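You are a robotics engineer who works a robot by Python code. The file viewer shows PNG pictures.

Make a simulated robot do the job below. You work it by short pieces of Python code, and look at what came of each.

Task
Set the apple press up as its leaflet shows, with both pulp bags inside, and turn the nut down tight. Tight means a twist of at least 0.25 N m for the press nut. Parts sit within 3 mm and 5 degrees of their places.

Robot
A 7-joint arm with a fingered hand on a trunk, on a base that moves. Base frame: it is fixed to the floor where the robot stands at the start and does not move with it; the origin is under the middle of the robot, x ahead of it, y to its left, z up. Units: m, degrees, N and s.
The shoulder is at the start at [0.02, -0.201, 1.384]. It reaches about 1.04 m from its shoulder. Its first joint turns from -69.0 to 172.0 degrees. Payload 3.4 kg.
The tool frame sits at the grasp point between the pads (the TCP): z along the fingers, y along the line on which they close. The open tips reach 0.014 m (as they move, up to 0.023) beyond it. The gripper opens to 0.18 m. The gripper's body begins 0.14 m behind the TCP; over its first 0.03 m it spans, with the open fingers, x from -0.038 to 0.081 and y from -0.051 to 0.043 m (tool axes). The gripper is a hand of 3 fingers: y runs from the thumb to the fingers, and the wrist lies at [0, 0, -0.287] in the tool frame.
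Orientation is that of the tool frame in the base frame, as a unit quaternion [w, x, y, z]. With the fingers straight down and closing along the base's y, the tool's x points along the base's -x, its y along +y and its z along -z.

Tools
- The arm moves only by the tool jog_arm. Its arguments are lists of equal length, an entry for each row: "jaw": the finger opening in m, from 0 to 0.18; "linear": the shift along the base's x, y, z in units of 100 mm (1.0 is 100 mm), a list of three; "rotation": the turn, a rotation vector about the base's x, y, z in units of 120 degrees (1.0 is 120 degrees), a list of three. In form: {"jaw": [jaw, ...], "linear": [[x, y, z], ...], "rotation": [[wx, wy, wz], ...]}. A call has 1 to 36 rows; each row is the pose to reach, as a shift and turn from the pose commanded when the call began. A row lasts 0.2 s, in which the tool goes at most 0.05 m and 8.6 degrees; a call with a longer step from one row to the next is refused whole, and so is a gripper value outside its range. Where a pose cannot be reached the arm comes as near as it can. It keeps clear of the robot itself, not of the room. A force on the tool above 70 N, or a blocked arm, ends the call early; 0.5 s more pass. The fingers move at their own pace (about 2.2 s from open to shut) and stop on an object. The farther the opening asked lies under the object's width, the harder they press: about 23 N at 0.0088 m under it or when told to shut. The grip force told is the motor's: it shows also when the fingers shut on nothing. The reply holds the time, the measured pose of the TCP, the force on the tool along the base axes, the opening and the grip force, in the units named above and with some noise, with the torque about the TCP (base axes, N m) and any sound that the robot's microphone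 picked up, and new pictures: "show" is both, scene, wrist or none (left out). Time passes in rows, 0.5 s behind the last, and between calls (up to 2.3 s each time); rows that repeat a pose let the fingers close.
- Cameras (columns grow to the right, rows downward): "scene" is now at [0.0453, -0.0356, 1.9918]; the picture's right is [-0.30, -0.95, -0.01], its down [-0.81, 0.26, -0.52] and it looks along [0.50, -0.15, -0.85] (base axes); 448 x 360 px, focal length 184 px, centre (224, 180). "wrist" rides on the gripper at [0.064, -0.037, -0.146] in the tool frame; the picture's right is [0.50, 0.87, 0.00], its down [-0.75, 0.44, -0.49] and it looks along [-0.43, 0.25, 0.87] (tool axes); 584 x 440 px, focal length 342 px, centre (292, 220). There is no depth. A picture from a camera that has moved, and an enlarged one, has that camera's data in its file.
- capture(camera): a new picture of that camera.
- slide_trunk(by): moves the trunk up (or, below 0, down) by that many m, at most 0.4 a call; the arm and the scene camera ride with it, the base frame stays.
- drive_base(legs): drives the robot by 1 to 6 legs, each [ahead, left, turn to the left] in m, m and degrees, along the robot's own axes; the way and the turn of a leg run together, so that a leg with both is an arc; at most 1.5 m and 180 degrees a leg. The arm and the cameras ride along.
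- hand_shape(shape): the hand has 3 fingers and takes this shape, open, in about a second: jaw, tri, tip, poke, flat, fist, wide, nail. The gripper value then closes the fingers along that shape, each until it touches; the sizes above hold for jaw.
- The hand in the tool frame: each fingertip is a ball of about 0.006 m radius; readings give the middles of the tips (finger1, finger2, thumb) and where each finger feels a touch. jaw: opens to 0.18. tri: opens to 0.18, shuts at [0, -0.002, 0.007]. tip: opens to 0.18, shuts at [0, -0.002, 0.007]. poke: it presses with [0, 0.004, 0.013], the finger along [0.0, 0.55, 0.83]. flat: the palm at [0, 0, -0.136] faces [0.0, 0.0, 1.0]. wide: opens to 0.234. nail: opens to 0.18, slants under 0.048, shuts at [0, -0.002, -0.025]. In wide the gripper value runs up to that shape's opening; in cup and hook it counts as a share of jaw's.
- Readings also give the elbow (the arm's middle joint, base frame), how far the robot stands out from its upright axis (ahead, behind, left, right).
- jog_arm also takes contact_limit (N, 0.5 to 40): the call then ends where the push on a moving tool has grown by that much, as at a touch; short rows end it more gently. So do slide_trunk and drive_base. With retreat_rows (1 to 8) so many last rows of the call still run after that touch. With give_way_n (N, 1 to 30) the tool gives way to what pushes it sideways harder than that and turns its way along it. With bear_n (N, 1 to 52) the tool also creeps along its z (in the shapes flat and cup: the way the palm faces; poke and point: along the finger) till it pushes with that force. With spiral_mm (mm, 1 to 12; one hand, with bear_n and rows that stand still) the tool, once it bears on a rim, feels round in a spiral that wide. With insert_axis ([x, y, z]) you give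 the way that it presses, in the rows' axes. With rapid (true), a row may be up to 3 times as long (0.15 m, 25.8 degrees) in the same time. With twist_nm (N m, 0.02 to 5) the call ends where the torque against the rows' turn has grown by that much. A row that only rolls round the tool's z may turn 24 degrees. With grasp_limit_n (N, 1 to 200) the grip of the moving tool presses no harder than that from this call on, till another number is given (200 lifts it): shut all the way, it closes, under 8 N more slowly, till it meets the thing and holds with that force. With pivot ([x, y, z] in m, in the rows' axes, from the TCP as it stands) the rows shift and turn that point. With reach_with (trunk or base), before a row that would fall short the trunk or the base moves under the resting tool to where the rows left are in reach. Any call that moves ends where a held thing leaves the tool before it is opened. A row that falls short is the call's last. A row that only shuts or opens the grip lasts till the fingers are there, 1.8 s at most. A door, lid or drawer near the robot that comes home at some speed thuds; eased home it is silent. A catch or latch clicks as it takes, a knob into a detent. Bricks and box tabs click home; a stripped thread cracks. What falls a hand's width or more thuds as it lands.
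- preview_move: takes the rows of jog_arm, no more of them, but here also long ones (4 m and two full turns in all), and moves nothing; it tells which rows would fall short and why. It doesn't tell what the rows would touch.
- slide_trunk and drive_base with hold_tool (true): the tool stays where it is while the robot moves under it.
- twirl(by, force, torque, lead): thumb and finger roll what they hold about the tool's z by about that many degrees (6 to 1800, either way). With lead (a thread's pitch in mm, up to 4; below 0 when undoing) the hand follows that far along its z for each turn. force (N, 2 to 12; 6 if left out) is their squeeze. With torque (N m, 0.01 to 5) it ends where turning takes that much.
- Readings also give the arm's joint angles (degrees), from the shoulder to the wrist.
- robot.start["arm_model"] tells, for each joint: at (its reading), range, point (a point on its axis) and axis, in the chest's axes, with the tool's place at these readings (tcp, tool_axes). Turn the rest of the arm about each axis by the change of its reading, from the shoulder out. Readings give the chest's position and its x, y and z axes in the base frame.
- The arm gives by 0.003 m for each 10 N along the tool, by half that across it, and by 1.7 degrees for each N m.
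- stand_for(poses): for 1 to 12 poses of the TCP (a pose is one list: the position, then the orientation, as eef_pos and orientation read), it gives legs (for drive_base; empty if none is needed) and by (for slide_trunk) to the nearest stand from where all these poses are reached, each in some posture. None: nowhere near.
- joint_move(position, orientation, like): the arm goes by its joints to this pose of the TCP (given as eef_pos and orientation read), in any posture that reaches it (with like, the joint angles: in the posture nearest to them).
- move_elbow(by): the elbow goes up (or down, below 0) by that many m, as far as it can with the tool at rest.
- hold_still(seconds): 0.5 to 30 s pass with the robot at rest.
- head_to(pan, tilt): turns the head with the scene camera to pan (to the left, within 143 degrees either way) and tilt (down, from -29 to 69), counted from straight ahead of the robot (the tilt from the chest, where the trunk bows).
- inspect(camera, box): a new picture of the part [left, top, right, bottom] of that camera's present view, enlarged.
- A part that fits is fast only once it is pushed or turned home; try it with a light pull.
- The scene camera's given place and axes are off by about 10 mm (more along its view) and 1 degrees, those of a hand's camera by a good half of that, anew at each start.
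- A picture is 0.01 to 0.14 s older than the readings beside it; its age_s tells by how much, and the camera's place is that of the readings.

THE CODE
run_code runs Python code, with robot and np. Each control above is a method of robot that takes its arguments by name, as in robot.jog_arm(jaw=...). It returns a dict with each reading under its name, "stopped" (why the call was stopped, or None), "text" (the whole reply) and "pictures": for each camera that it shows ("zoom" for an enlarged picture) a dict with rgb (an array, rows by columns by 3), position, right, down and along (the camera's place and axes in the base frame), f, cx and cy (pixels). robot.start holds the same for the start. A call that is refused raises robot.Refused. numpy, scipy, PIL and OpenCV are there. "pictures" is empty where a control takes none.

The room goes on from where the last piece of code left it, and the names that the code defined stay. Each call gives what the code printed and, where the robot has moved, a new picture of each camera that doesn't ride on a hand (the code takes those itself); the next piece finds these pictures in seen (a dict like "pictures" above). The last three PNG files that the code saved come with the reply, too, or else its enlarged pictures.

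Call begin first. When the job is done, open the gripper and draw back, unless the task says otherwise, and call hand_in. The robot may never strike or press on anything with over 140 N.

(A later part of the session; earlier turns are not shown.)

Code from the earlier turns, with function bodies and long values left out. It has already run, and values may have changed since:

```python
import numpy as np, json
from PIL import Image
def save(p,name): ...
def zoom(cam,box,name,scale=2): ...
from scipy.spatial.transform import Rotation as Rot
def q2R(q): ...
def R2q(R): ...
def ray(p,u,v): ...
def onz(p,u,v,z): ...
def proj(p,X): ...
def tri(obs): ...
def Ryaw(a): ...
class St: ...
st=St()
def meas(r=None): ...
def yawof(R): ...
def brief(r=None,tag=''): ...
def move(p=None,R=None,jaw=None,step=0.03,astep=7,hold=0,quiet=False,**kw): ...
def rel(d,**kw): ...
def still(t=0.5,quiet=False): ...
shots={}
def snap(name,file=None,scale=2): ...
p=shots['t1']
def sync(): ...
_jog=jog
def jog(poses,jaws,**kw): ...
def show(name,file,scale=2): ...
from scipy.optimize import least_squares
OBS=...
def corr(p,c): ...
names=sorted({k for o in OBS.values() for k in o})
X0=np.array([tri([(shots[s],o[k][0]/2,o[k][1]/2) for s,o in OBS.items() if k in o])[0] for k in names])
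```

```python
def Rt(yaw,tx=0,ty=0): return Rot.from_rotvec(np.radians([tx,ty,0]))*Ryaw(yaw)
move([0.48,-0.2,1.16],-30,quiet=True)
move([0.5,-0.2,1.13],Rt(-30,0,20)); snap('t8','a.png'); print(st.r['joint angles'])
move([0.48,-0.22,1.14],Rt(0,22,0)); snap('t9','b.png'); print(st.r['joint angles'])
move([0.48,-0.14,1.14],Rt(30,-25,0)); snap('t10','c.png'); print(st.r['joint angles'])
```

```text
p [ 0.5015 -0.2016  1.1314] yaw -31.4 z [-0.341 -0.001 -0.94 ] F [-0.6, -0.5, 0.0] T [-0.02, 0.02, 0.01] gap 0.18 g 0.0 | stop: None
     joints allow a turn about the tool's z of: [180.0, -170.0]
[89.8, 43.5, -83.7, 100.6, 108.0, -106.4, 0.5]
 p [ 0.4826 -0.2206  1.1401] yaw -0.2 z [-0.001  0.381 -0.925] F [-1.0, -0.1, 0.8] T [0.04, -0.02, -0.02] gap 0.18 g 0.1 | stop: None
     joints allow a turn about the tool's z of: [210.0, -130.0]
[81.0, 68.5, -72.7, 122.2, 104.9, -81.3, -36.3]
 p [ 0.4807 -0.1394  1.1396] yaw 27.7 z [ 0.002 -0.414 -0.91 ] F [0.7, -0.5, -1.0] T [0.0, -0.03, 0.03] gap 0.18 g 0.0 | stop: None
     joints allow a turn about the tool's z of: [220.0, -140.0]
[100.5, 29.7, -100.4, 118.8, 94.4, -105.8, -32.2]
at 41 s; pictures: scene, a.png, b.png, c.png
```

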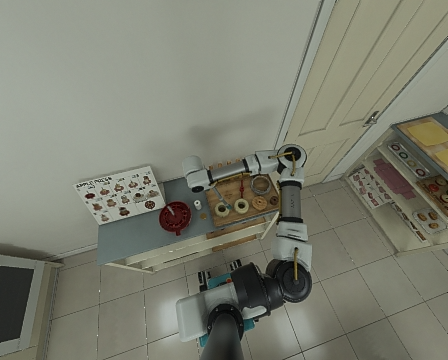

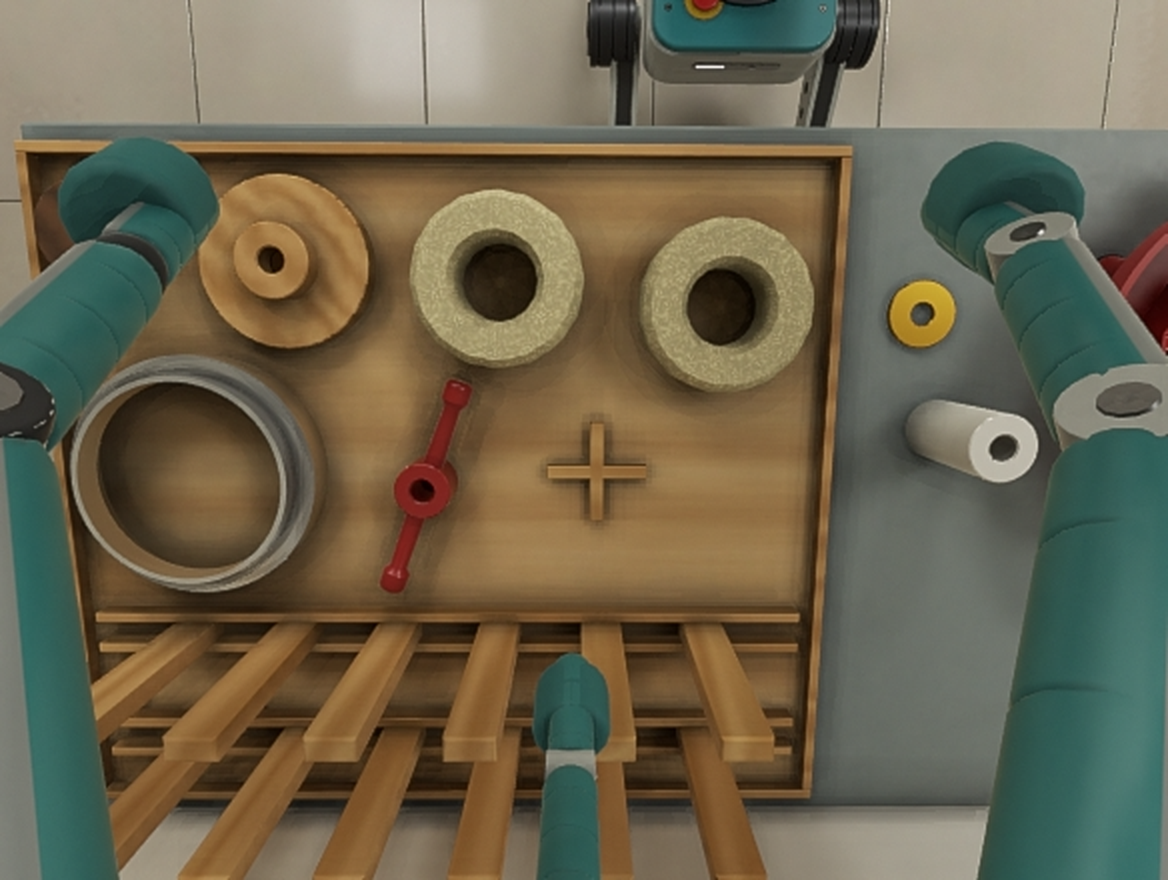

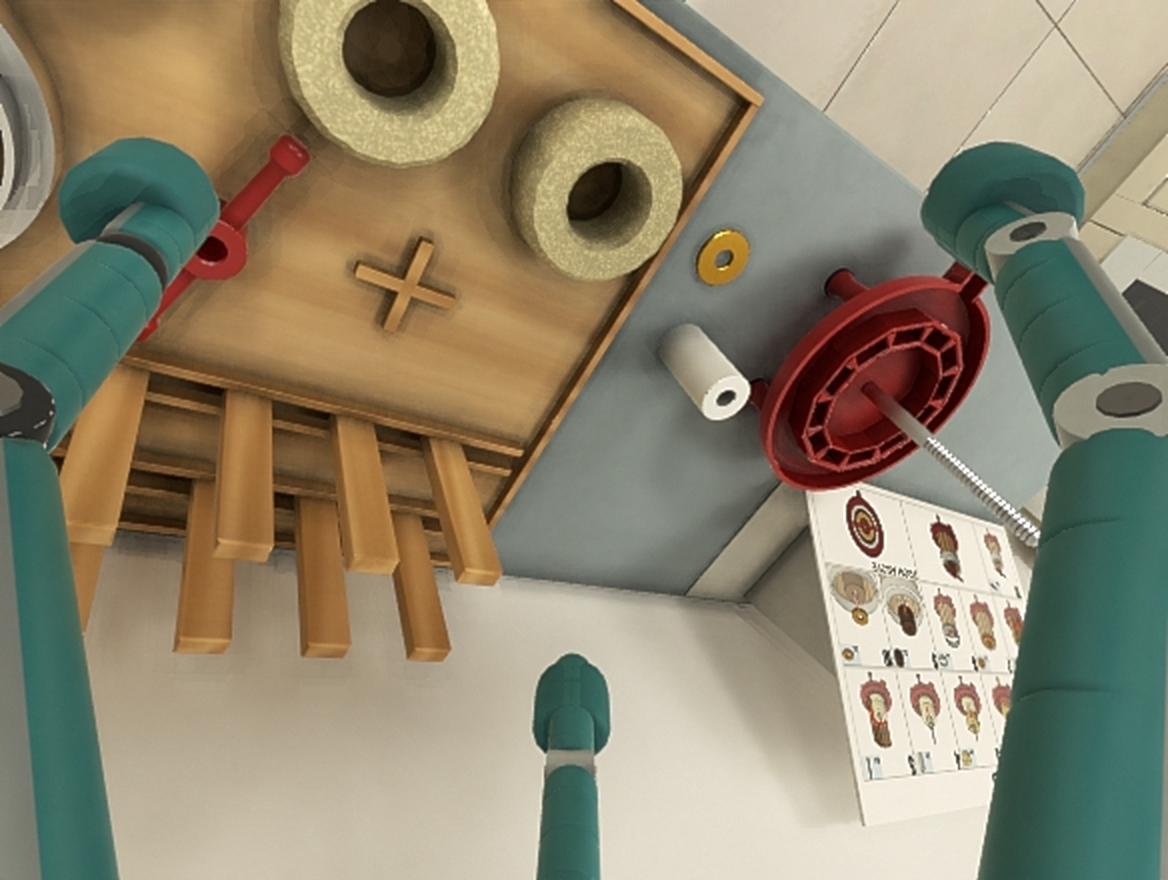

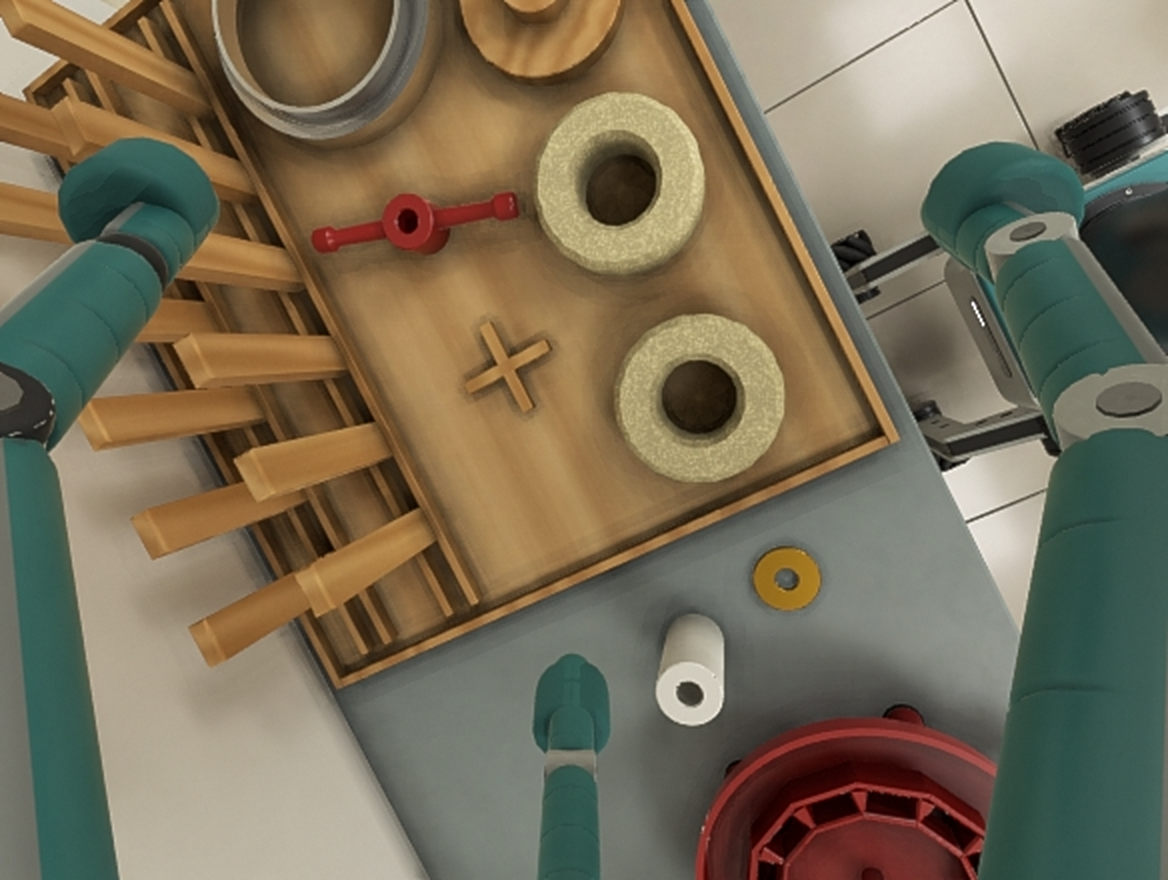

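```python
OBS['t8']=dict(plate=(270,260),nut=(422,490),cross=(597,471),washer=(922,313),sleeve=(1004,447),tc=(852,146))
OBS['t9']=dict(nut=(213,251),cross=(407,286),washer=(723,257),sleeve=(726,397),tc=(764,100))
OBS['t10']=dict(nut=(408,220),cross=(509,367),washer=(787,579),sleeve=(690,693),tc=(899,441))
def projk(p,X):
    X=np.asarray(X,float)-np.array(p['position']); w=X@np.array(p['along'])
    x=(X@np.array(p['right']))/w;y=(X@np.array(p['down']))/w; s=1+p.get('k1',0)*(x*x+y*y)
    return np.stack([p['cx']+p['f']*x*s,p['cy']+p['f']*y*s],-1)
for nc in (6,7,8):
    def res(x):
        out=[]
        for s,o in OBS.items():
            q=corr(shots[s],x[:nc]); 
            if nc>7:q['k1']=x[7]
            for k,uv in o.items():
                i=names.index(k); out+=list(projk(q,x[nc+3*i:nc+3*i+3])-np.array(uv)/2)
        return np.array(out)
    x0=np.r_[np.zeros(nc),X0.ravel()]
    sol=least_squares(res,x0); print('rms',sol.fun.std(),np.degrees(sol.x[:3]),sol.x[3:nc])
    cov=np.linalg.inv(sol.jac.T@sol.jac)*sol.fun.var(); print(np.sqrt(np.diag(cov))[:nc+3])
    for i,k in enumerate(names): print(k,sol.x[nc+3*i:nc+3*i+3])
    if nc==6: CAL=sol.x[:6].copy()
i=0
for s,o in OBS.items():
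    print(s,np.round(sol.fun[i:i+2*len(o)].reshape(-1,2),1).tolist()); i+=2*len(o)
```

```text
rms 0.542282964887523 [-0.141   0.2326 -0.0191] [ 0.0028 -0.0037 -0.0022]
[0.0019 0.0021 0.0017 0.0008 0.0009 0.0009 0.0008 0.0016 0.0021]
block [ 0.429  -0.458   0.9231]
cross [ 0.5644 -0.1892  0.8914]
nut [ 0.5711 -0.2886  0.9138]
plate [ 0.444  -0.3638  0.9185]
sleeve [0.5396 0.0196 0.9477]
tc [ 0.3807 -0.0499  0.8979]
washer [0.4706 0.0043 0.8811]
rms 0.5308347108360271 [-0.0573  0.1557 -0.0133] [ 0.0034 -0.0031  0.002  -0.0109]
[0.002  0.0021 0.0017 0.0009 0.0009 0.0022 0.0051 0.0008 0.0017 0.0022]
block [ 0.4289 -0.4567  0.9245]
cross [ 0.5643 -0.1893  0.8914]
nut [ 0.5708 -0.2885  0.9144]
plate [ 0.4439 -0.3637  0.9186]
sleeve [0.5394 0.019  0.9483]
tc [ 0.3807 -0.0497  0.8977]
washer [0.4705 0.0048 0.8805]
rms 0.524957598601378 [-0.0083  0.2    -0.014 ] [ 0.003  -0.0027 -0.0017 -0.0038  0.0079]
[0.002  0.0021 0.0016 0.0009 0.0009 0.0033 0.007  0.0054 0.0008 0.0018 0.0022]
block [ 0.4292 -0.4555  0.9256]
cross [ 0.5645 -0.1893  0.8908]
nut [ 0.571  -0.2886  0.9141]
plate [ 0.4439 -0.3639  0.9184]
sleeve [0.5393 0.0189 0.9485]
tc [ 0.3806 -0.0496  0.8974]
washer [0.4705 0.0049 0.8801]
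t1 [[0.0, -0.3], [0.0, 0.3], [0.5, -0.2], [-0.2, -0.5], [0.3, -0.5]]
t2 [[0.0, -0.7], [-0.0, -1.0], [0.4, -1.0], [0.4, -0.8], [0.5, -1.3]]
t3 [[-0.5, 0.4], [0.2, -0.3], [-0.0, 0.3], [0.4, 0.1], [-0.7, 0.2]]
t4 [[-0.5, -0.3], [0.2, 0.1], [-0.9, -0.1], [-0.1, -0.1], [-0.0, -0.0], [-0.8, 0.9]]
t5 [[0.0, 1.1], [0.7, 1.2], [0.6, 0.5], [-0.3, -0.2], [0.3, -1.0]]
t6 [[0.7, -0.9], [0.5, -0.7], [0.1, -0.2], [0.3, -0.8]]
t7 [[0.8, 0.5], [0.1, 0.6], [0.7, -0.2], [0.2, -0.4]]
t8 [[-0.5, 0.2], [-0.1, 0.4], [-1.0, 0.1], [-0.5, 0.2], [-0.8, 0.1], [-0.4, 0.1]]
t9 [[-0.3, -0.1], [0.3, 0.6], [0.2, 1.1], [0.2, 1.0], [0.2, 0.6]]
t10 [[0.3, 0.9], [-0.7, -0.1], [0.1, 0.2], [-0.3, 0.2], [-0.1, -0.5]]
at 41 s; pictures: none, as the robot has not moved
```

```python
raw=dict(shots)
for k in raw: shots[k]=corr(raw[k],CAL)
def snap(name,file=None,scale=2,wait=0.5):
    if wait: still(wait,True)
    p=robot.capture(camera='wrist')['pictures']['wrist']; p['tcp']=meas(); p['tips']=st.r['fingertips']; raw[name]=p; p=corr(p,CAL); shots[name]=p
    if file: show(p,file,scale)
    return p
def wzoom(name,box,file=None,scale=2):
    p=robot.inspect(camera='wrist',box=box)['pictures']['zoom']; p['tcp']=meas(); p['tips']=st.r['fingertips']; raw[name]=p; p=corr(p,CAL); shots[name]=p
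    if file: show(p,file,scale)
    return p
move([0.46,-0.1,1.22],30,quiet=True)
move([0.46,0.06,1.22],30); snap('p1','a.png'); print(st.r['joint angles'],st.r['elbow'])
```

```text
p [0.4614 0.0599 1.219 ] yaw 30.0 z [-0.003  0.005 -1.   ] F [-0.4, 0.5, -0.1] T [-0.02, 0.03, 0.01] gap 0.18 g 0.1 | stop: None
     joints allow a turn about the tool's z of: [240.0, -140.0]
[106.1, 19.6, -89.4, 112.5, 106.3, -89.3, -27.1] [0.3797, -0.3013, 1.4979]
at 45 s; pictures: scene, a.png
```

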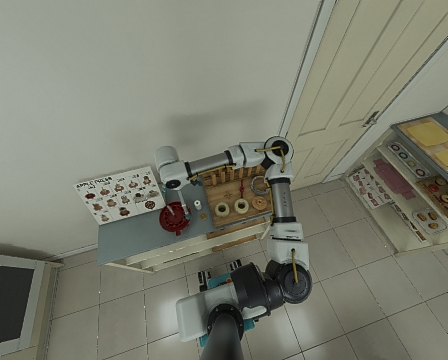

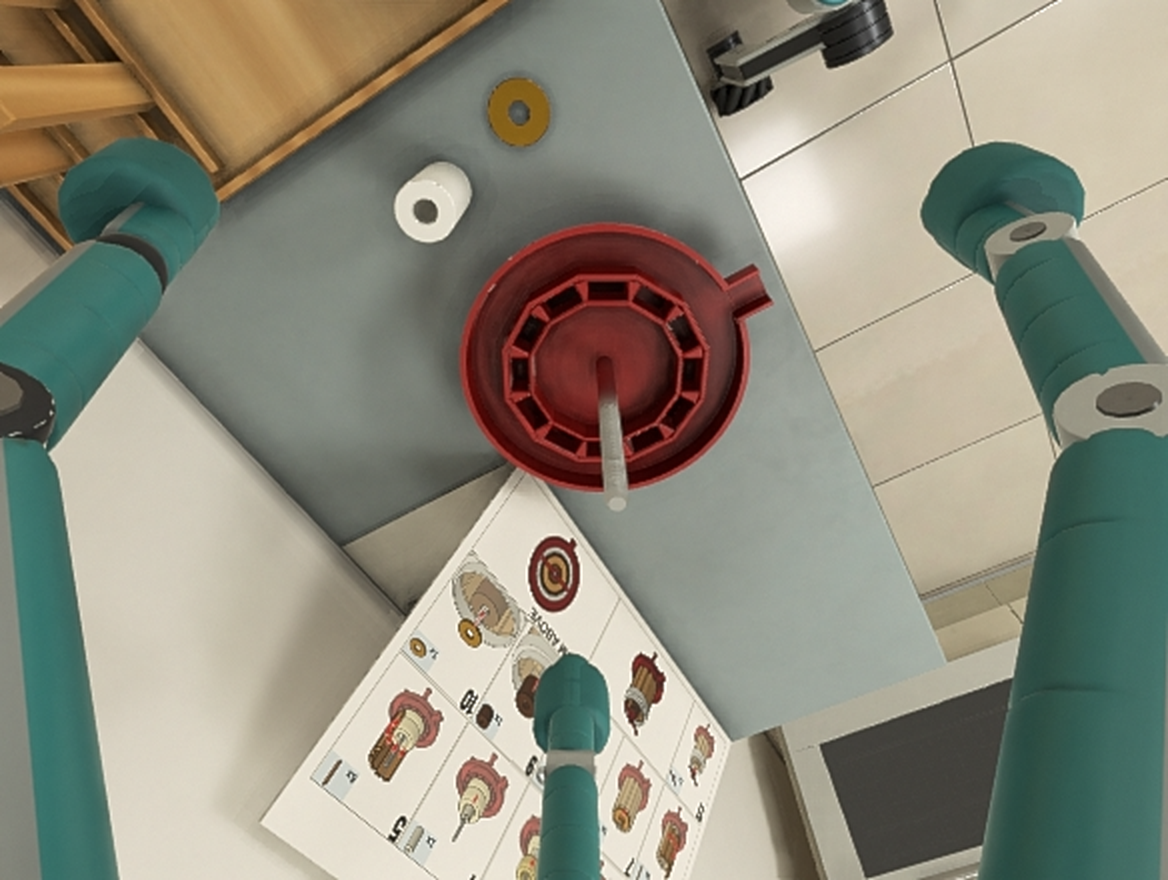

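```python
wzoom('p1z',[205,105,405,265],'a.png')
p=robot.inspect(camera='wrist',box=[170,250,330,400])['pictures']['zoom']; Image.fromarray(p['rgb']).resize((1168,880),Image.LANCZOS).rotate(180).save('b.png')
p=shots['p1']
B=onz(p,604/2,362/2,0.92); print(B)
for z in (1.05,1.08,1.1,1.12): print(onz(p,617/2,503/2,z))
print('leaflet corners',onz(p,521/2,470/2,0.88),onz(p,732/2,741/2,0.88), 'table corner',onz(p,344/2,547/2,0.88))
print(tri([(p,262/2,822/2),(shots['t9'],864/2,825/2)]))
print(tri([(p,604/2,362/2),(shots['t9'],868/2,389/2)]))
```

```text
[0.4979 0.1675 0.92  ]
[0.51  0.194 1.05 ]
[0.5013 0.1746 1.08  ]
[0.4955 0.1616 1.1   ]
[0.4897 0.1486 1.12  ]
leaflet corners [0.6125 0.2341 0.88  ] [0.602  0.6481 0.88  ] table corner [0.7922 0.2232 0.88  ]
(array([0.7545, 0.2241, 1.1415]), [[-0.8, 0.6], [0.1, -0.6]])
(array([0.4986, 0.1651, 0.9257]), [[-1.1, 0.5], [0.7, -0.9]])
at 45 s; pictures: a.png, b.png
```

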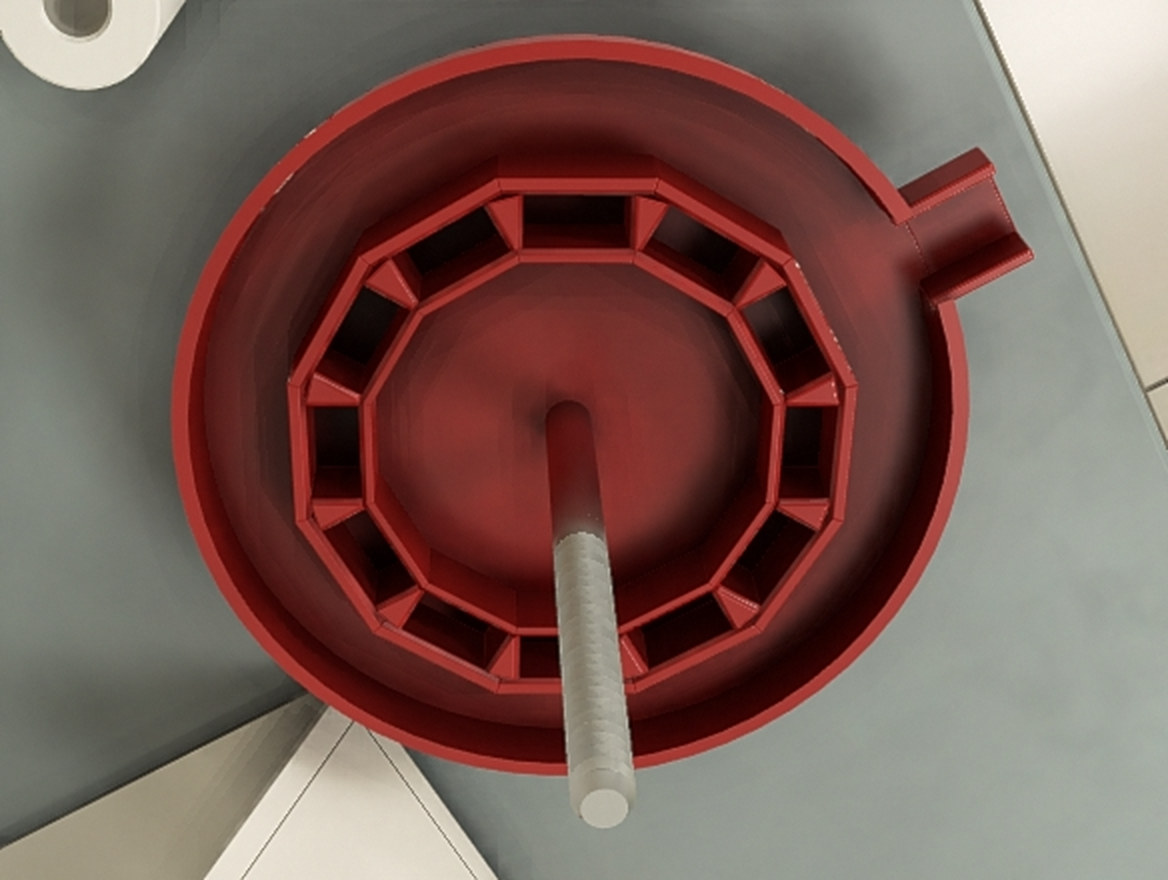

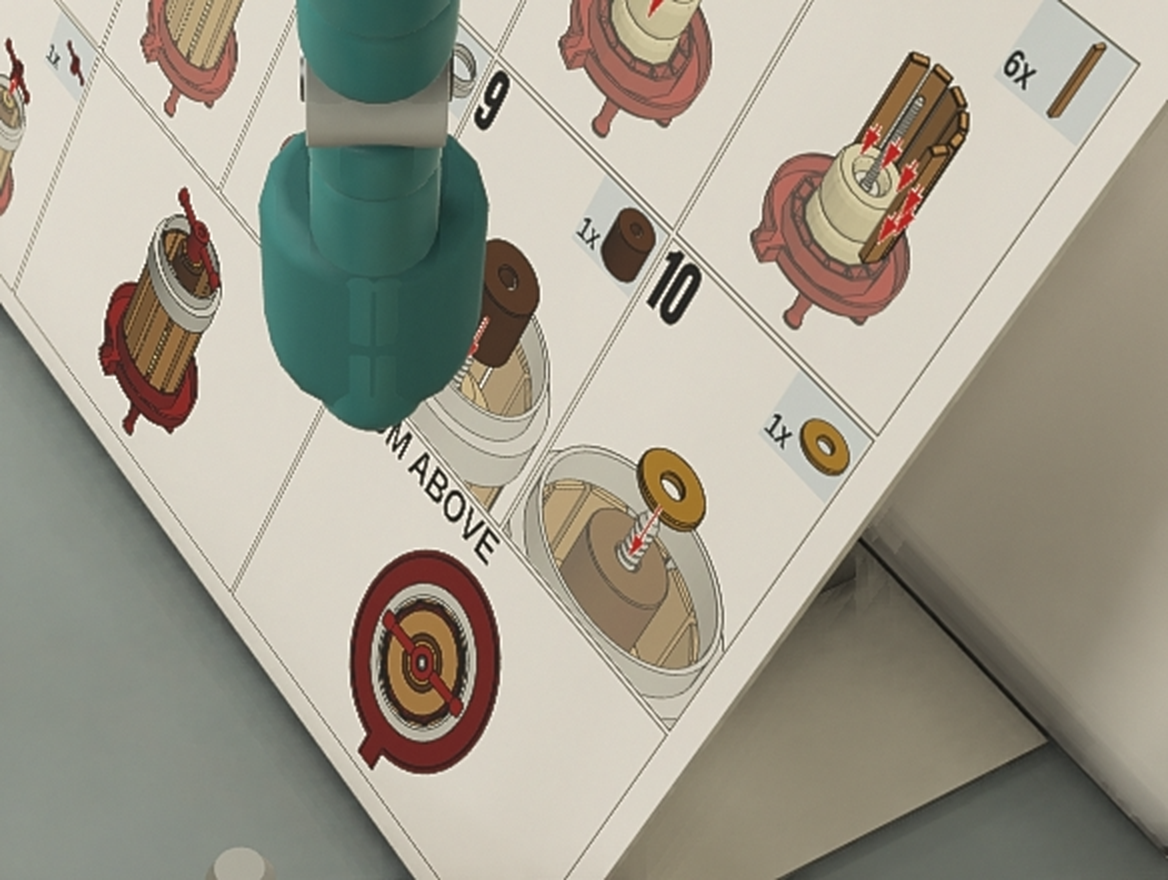

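```python
move([0.46,0.12,1.22],-20,quiet=True); snap('p2'); wzoom('p2z',[180,100,440,300])
move([0.45,0.26,1.22],Rt(-10,0,-12)); snap('l1','a.png'); print(st.r['joint angles'],st.r['elbow'])
show('p2z','b.png')
```

```text
p [0.4509 0.2586 1.2201] yaw -10.2 z [ 0.21   0.002 -0.978] F [-0.2, 0.7, 0.3] T [0.0, -0.01, -0.03] gap 0.18 g 0.1 | stop: None
     joints allow a turn about the tool's z of: [150.0, -190.0]
[112.1, -9.2, -94.0, 95.5, 99.1, -83.4, 23.8] [0.3682, -0.1091, 1.5353]
at 50 s; pictures: scene, a.png, b.png
```

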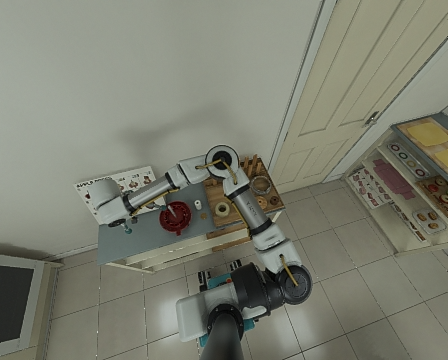

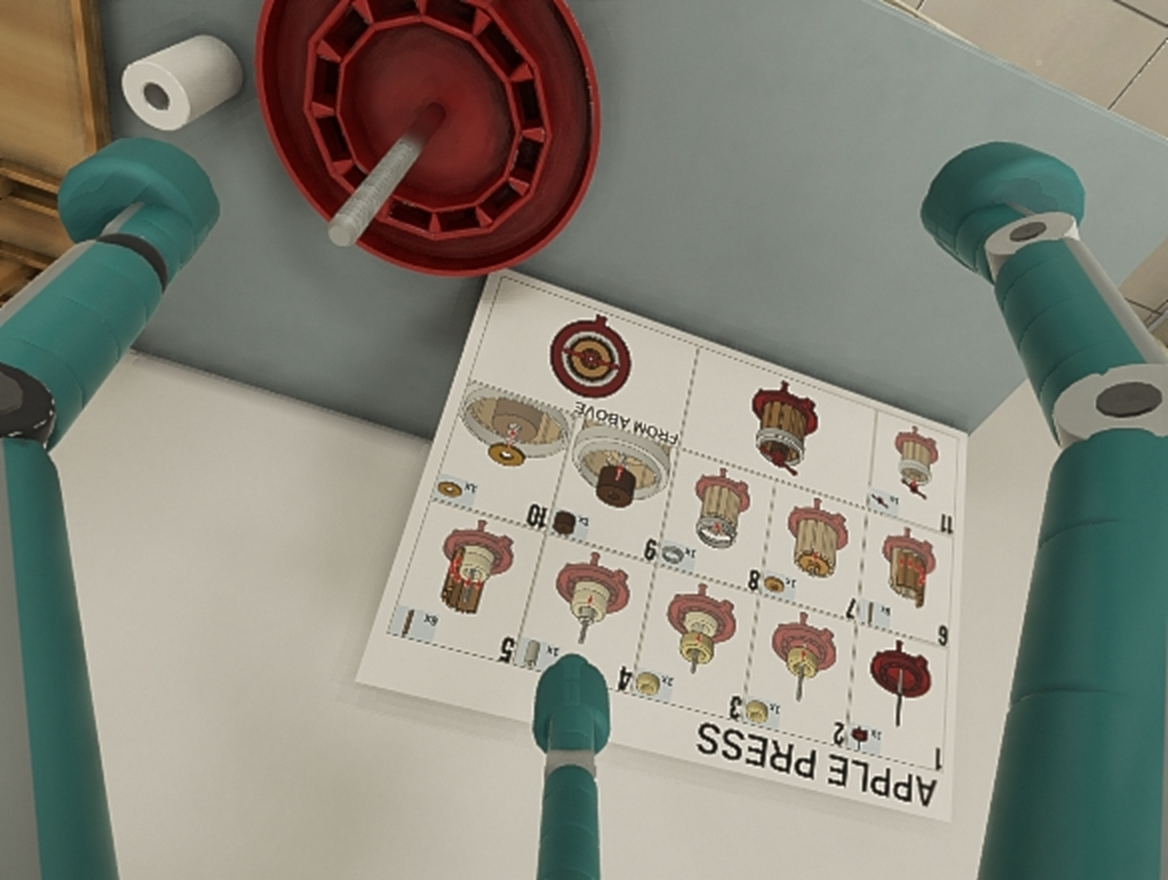

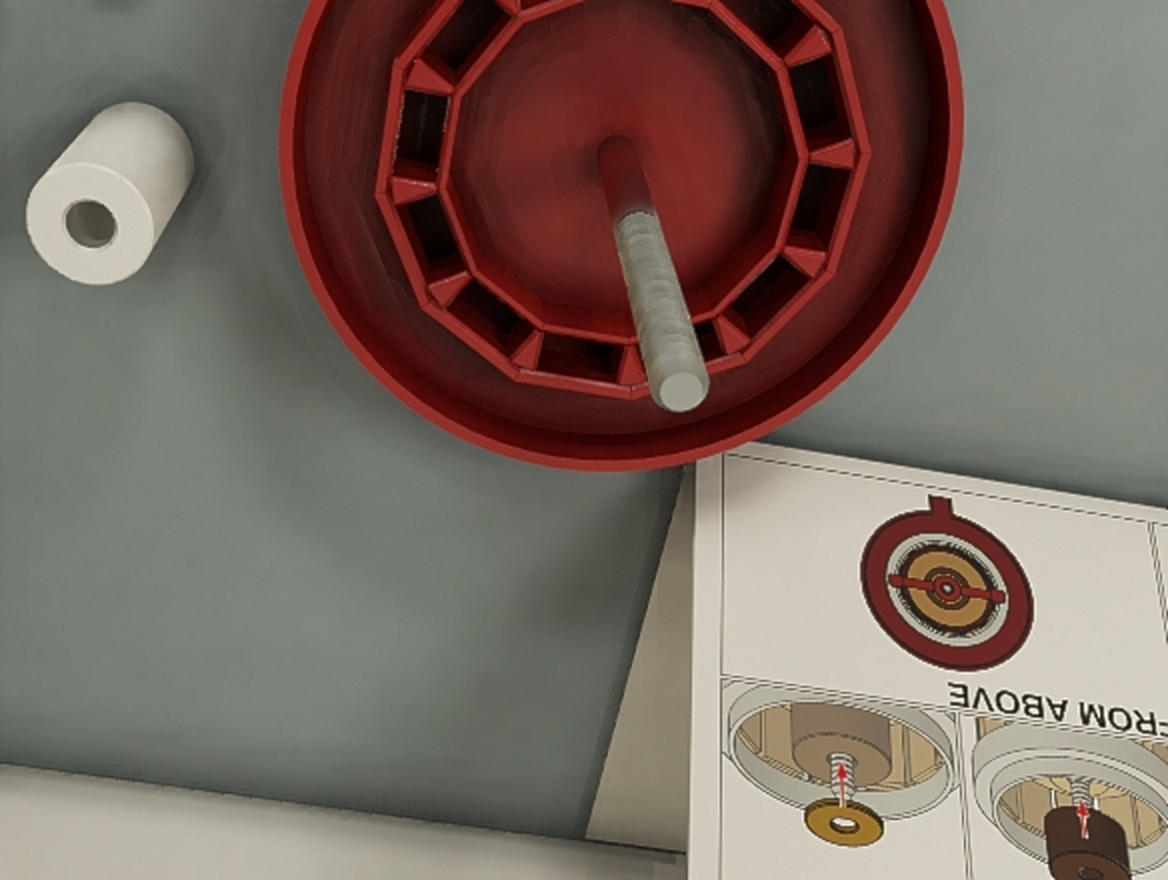

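```python
for box,f in (([320,180,480,300],'a.png'),([190,220,350,340],'b.png'),([310,250,470,380],'c.png')):
    p=robot.inspect(camera='wrist',box=box)['pictures']['zoom']; Image.fromarray(p['rgb']).resize((1168,880),Image.LANCZOS).rotate(180).save(f)
```

```text
at 50 s; pictures: a.png, b.png, c.png
```

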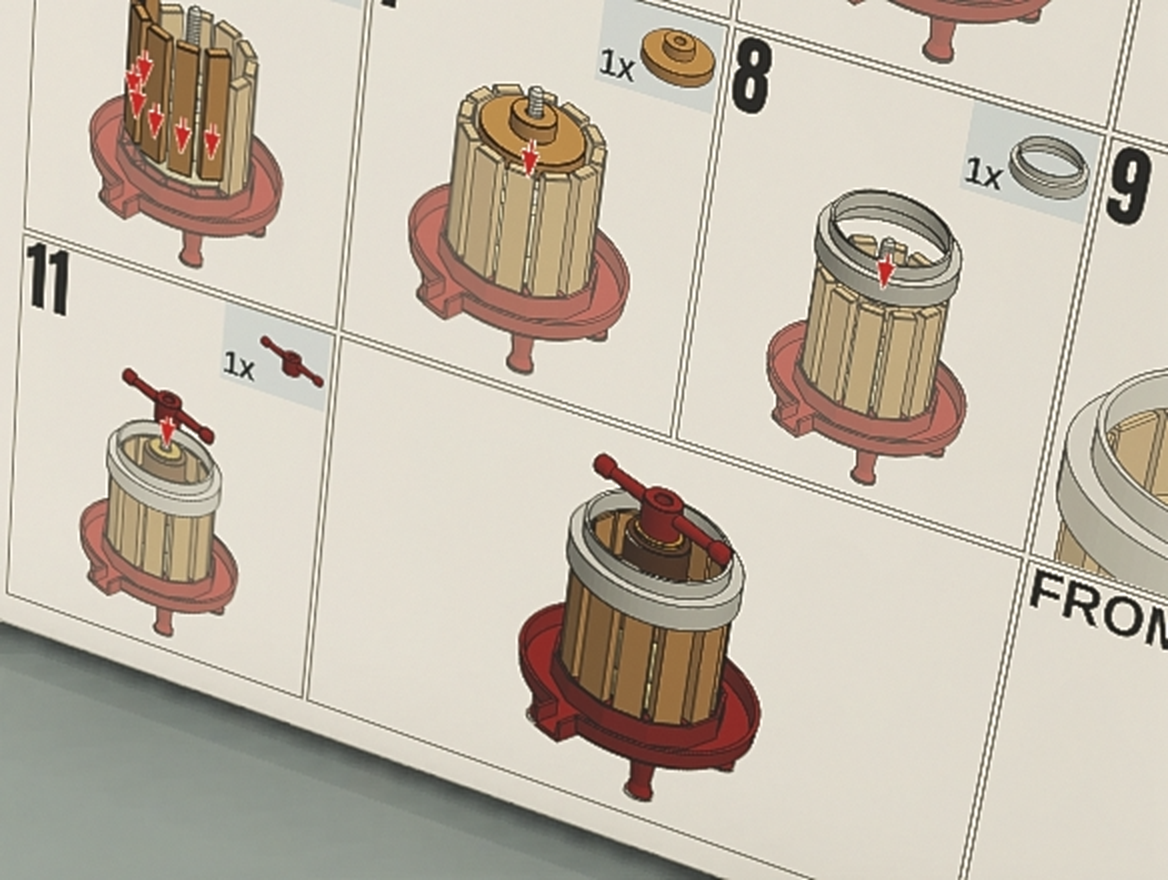

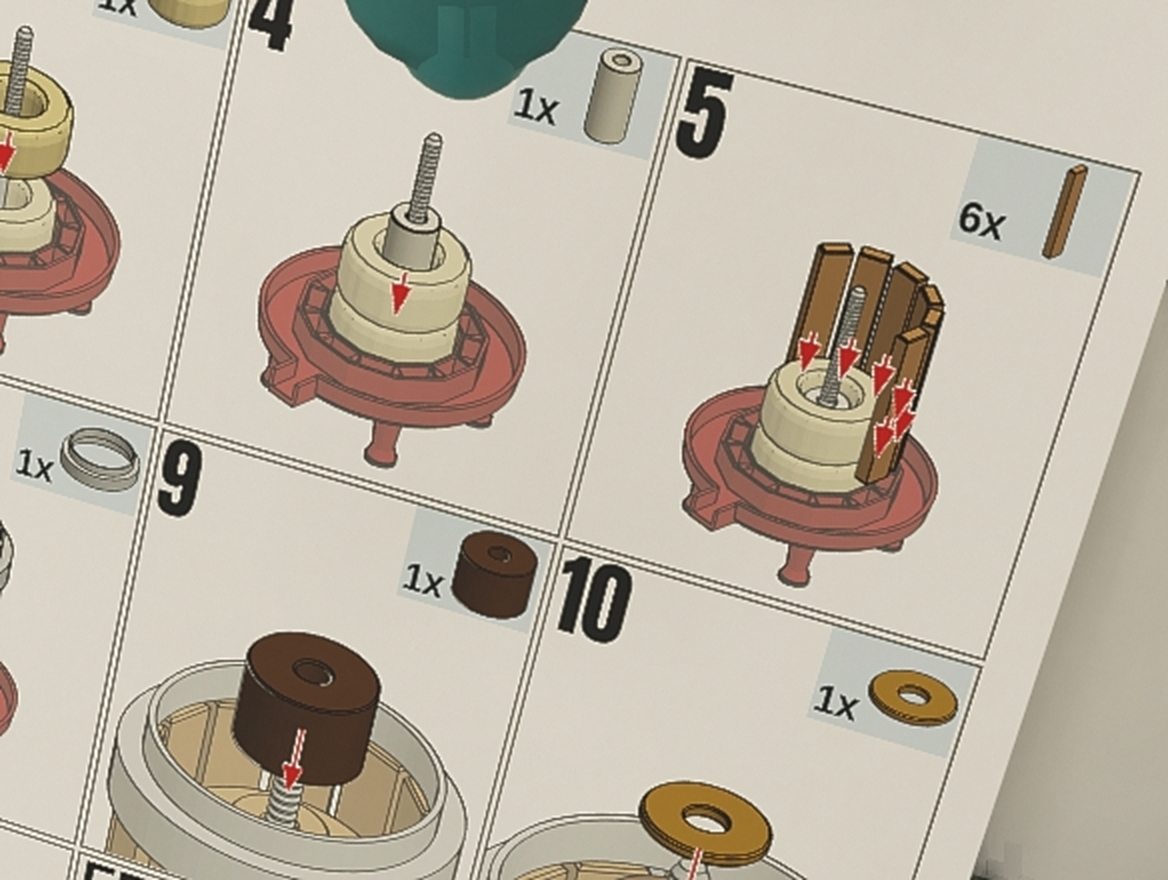

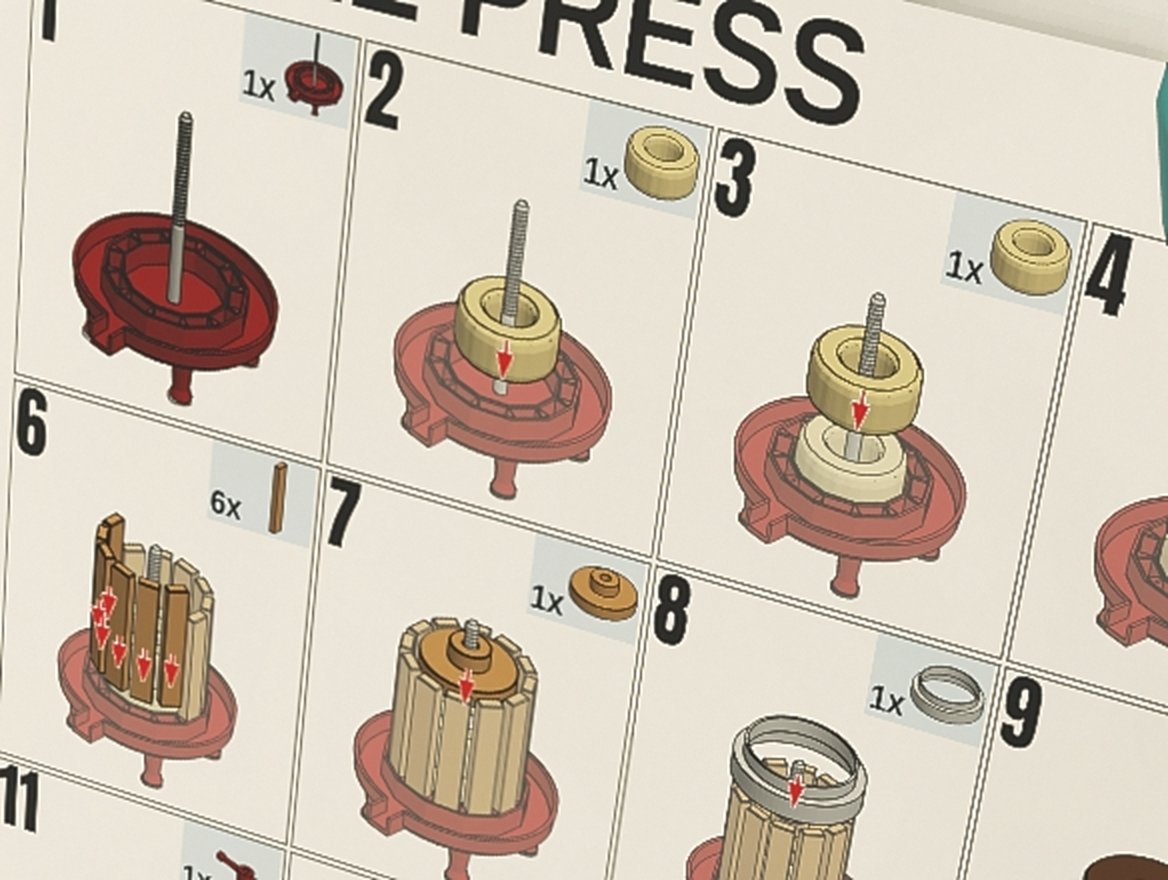

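```python
move([0.49,0.16,1.2],0,quiet=True)
move([0.49,0.17,1.17],90); snap('p3'); wzoom('p3z',[150,70,450,296],'a.png')
move([0.49,0.17,1.17],-90); snap('p4'); wzoom('p4z',[150,70,450,296],'b.png')
move([0.47,0.0,1.2],0)
for sh in ('jaw','tri','tip','nail'):
    robot.hand_shape(shape=sh)
    for g in (0.12,0.09,0.06,0.04,0.02,0.01,0.0):
        r=move(jaw=g,hold=2,quiet=True); print(sh,g,r['finger_gap'],r['fingertips'])
```

```text
p [0.4921 0.1672 1.17  ] yaw 90.0 z [-0.011  0.006 -1.   ] F [0.2, -0.2, -0.3] T [0.0, 0.01, -0.03] gap 0.18 g 0.1 | stop: None
     joints allow a turn about the tool's z of: [290.0, -80.0]
 p [0.4918 0.1673 1.17  ] yaw -90.0 z [ 0.003  0.003 -1.   ] F [0.4, -0.3, -0.3] T [-0.03, 0.0, 0.01] gap 0.18 g 0.1 | stop: None
     joints allow a turn about the tool's z of: [110.0, -260.0]
 p [ 0.4717 -0.0022  1.1989] yaw -0.1 z [ 0.004  0.008 -1.   ] F [0.1, 0.3, 0.3] T [-0.02, -0.01, 0.03] gap 0.18 g 0.0 | stop: None
     joints allow a turn about the tool's z of: [210.0, -170.0]
jaw 0.12 0.118 [[0.0571, 0.0331, 0.007], [-0.0574, 0.0336, 0.0068], [-0.0003, -0.066, 0.0072]]
jaw 0.09 0.09 [[0.0441, 0.0248, 0.008], [-0.0444, 0.0261, 0.0082], [0.0003, -0.0514, 0.0079]]
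jaw 0.06 0.0602 [[0.0315, 0.0187, 0.0063], [-0.0321, 0.0189, 0.0073], [0.0003, -0.0363, 0.007]]
jaw 0.04 0.0383 [[0.0233, 0.0134, 0.0071], [-0.0236, 0.0125, 0.0074], [0.0009, -0.0254, 0.0085]]
jaw 0.02 0.0193 [[0.0139, 0.0085, 0.0069], [-0.0138, 0.0081, 0.0069], [-0.0002, -0.0157, 0.0067]]
jaw 0.01 0.0106 [[0.0097, 0.0048, 0.0075], [-0.0091, 0.0056, 0.007], [0.0001, -0.0108, 0.0067]]
jaw 0.0 0.0004 [[0.0044, 0.0027, 0.0077], [-0.0035, 0.0023, 0.0074], [-0.0005, -0.0024, 0.0054]]
tri 0.12 0.1198 [[0.0574, 0.0333, 0.007], [-0.0575, 0.0325, 0.0079], [-0.0008, -0.0655, 0.007]]
tri 0.09 0.0889 [[0.0437, 0.0252, 0.0071], [-0.0439, 0.0249, 0.0066], [-0.0001, -0.0506, 0.0068]]
tri 0.06 0.0603 [[0.0312, 0.018, 0.0068], [-0.0306, 0.0176, 0.0072], [-0.0002, -0.036, 0.007]]
tri 0.04 0.0391 [[0.0226, 0.014, 0.0072], [-0.0216, 0.0133, 0.0076], [-0.0001, -0.0258, 0.0067]]
tri 0.02 0.0202 [[0.0132, 0.0082, 0.0071], [-0.0143, 0.0079, 0.0072], [0.0007, -0.0159, 0.007]]
tri 0.01 0.0086 [[0.0091, 0.0061, 0.007], [-0.0095, 0.005, 0.0081], [-0.0003, -0.0104, 0.007]]
tri 0.0 0.0 [[0.0026, 0.0045, 0.0072], [-0.0039, 0.0031, 0.0071], [0.0001, -0.0019, 0.006]]
tip 0.12 0.12 [[0.0567, 0.033, 0.0074], [-0.0575, 0.0335, 0.0077], [-0.0004, -0.0658, 0.007]]
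tip 0.09 0.0899 [[0.044, 0.026, 0.007], [-0.0448, 0.0252, 0.007], [0.0002, -0.0512, 0.0068]]
tip 0.06 0.0593 [[0.0309, 0.0183, 0.0071], [-0.0308, 0.0181, 0.0066], [0.0003, -0.036, 0.0071]]
tip 0.04 0.0391 [[0.0218, 0.0132, 0.0073], [-0.021, 0.0133, 0.0078], [0.0001, -0.0257, 0.007]]
tip 0.02 0.0197 [[0.0135, 0.008, 0.0074], [-0.0139, 0.0077, 0.0062], [-0.0002, -0.0156, 0.0071]]
tip 0.01 0.0097 [[0.0082, 0.0056, 0.0072], [-0.0093, 0.0048, 0.0068], [0.0002, -0.0111, 0.0067]]
tip 0.0 0.0002 [[0.0038, 0.0033, 0.0066], [-0.0033, 0.0036, 0.0063], [0.0004, -0.002, 0.0051]]
nail 0.12 0.1196 [[0.0581, 0.0331, 0.0078], [-0.057, 0.0324, 0.007], [0.0, -0.0664, 0.0075]]
nail 0.09 0.0899 [[0.0448, 0.0257, 0.0069], [-0.0457, 0.0268, 0.0075], [0.0003, -0.0513, 0.0068]]
nail 0.06 0.0599 [[0.0288, 0.0171, -0.0094], [-0.0296, 0.0168, -0.0092], [0.0002, -0.0354, -0.009]]
nail 0.04 0.0397 [[0.0223, 0.0133, -0.0249], [-0.0232, 0.0132, -0.0241], [0.0013, -0.0259, -0.0251]]
nail 0.02 0.0195 [[0.0139, 0.0079, -0.0252], [-0.0137, 0.008, -0.0247], [-0.0005, -0.0154, -0.0255]]
nail 0.01 0.0101 [[0.0103, 0.0048, -0.0252], [-0.0093, 0.0056, -0.0249], [0.0, -0.0109, -0.025]]
nail 0.0 0.0001 [[0.0042, 0.0022, -0.0256], [-0.0038, 0.0032, -0.0265], [-0.0003, -0.0046, -0.0262]]
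at 111 s; pictures: scene, a.png, b.png
```

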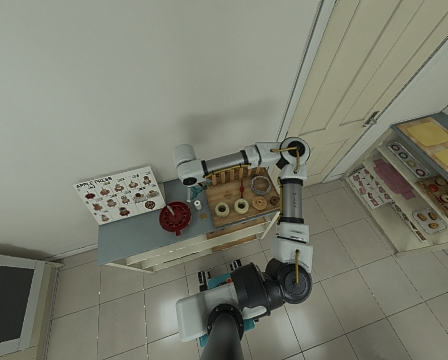

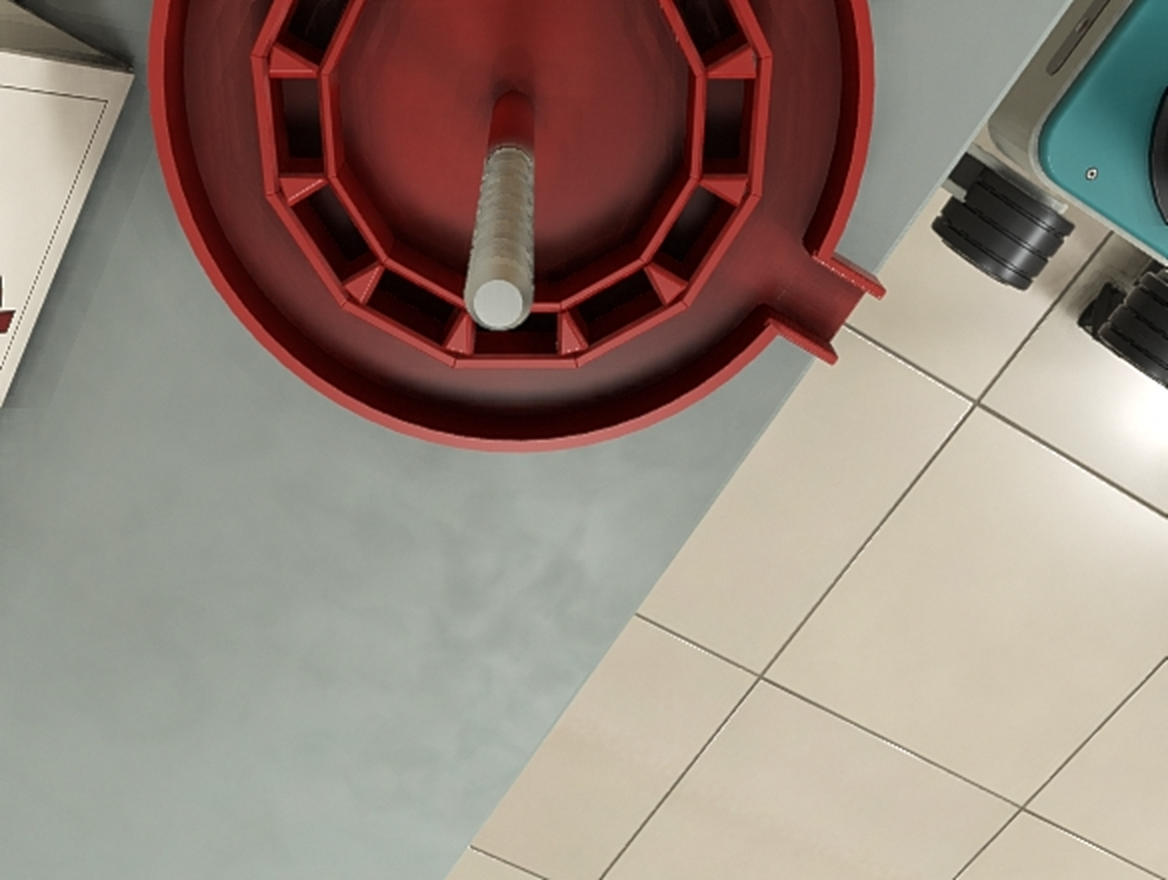

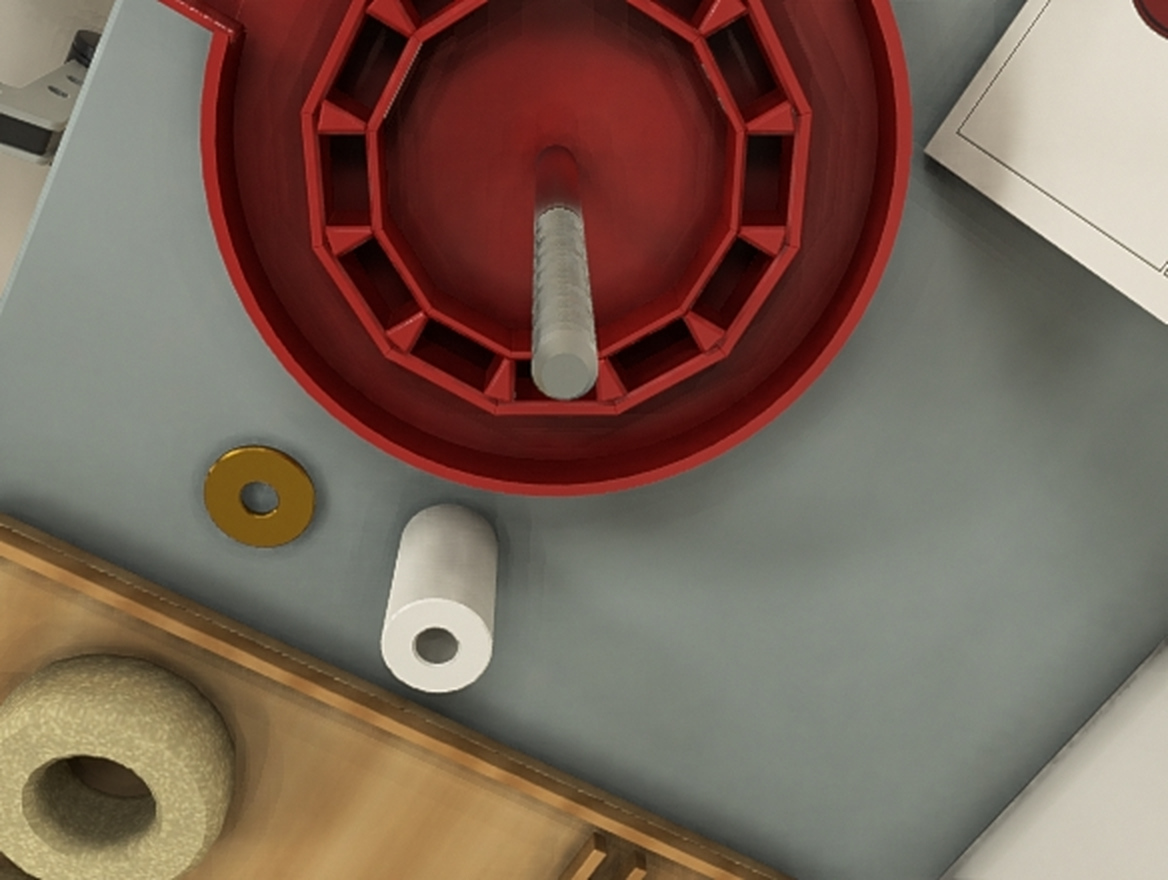

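```python
move(jaw=0.04,hold=2,quiet=True); snap('h_nail40','a.png')
st.r=robot.hand_shape(shape='jaw'); print(st.r['text'])
move(jaw=0.04,hold=2,quiet=True); snap('h_jaw40','b.png')
move(jaw=0.016,hold=2,quiet=True); snap('h_jaw16','c.png')
```

```text
clock: 113.4
eef_pos: [0.4716, -0.0022, 1.199]
orientation: [0.002, 0.002, 1.0, 0.003]
contact_force: [-0.1, -0.6, 0.5]
torque: [-0.04, 0.0, 0.0]
finger_gap: 0.1776
grasp_force: 0.1
shape: jaw
fingertips: [[0.0825, 0.0482, 0.0069], [-0.0833, 0.047, 0.0079], [0.0001, -0.0932, 0.0079]]
joint angles: [107.3, 27.7, -94.0, 117.6, 105.0, -86.5, -1.0]
elbow: [0.3601, -0.3534, 1.5018]
trunk travel left (down, up): [-0.501, 0.041]
robot x, y, heading: [0.0009, 0.0029, 0.2]
stands out: [0.563, 0.256, 0.239, 0.421]
chest position: [0.0046, -0.0043, 1.3968]
chest axes: [[1.0, 0.0, -0.004], [0.0, 1.0, 0.003], [0.004, -0.003, 1.0]]
head pan, tilt: [-17.5, 58.5]
at 119 s; pictures: scene, a.png, b.png, c.png
```

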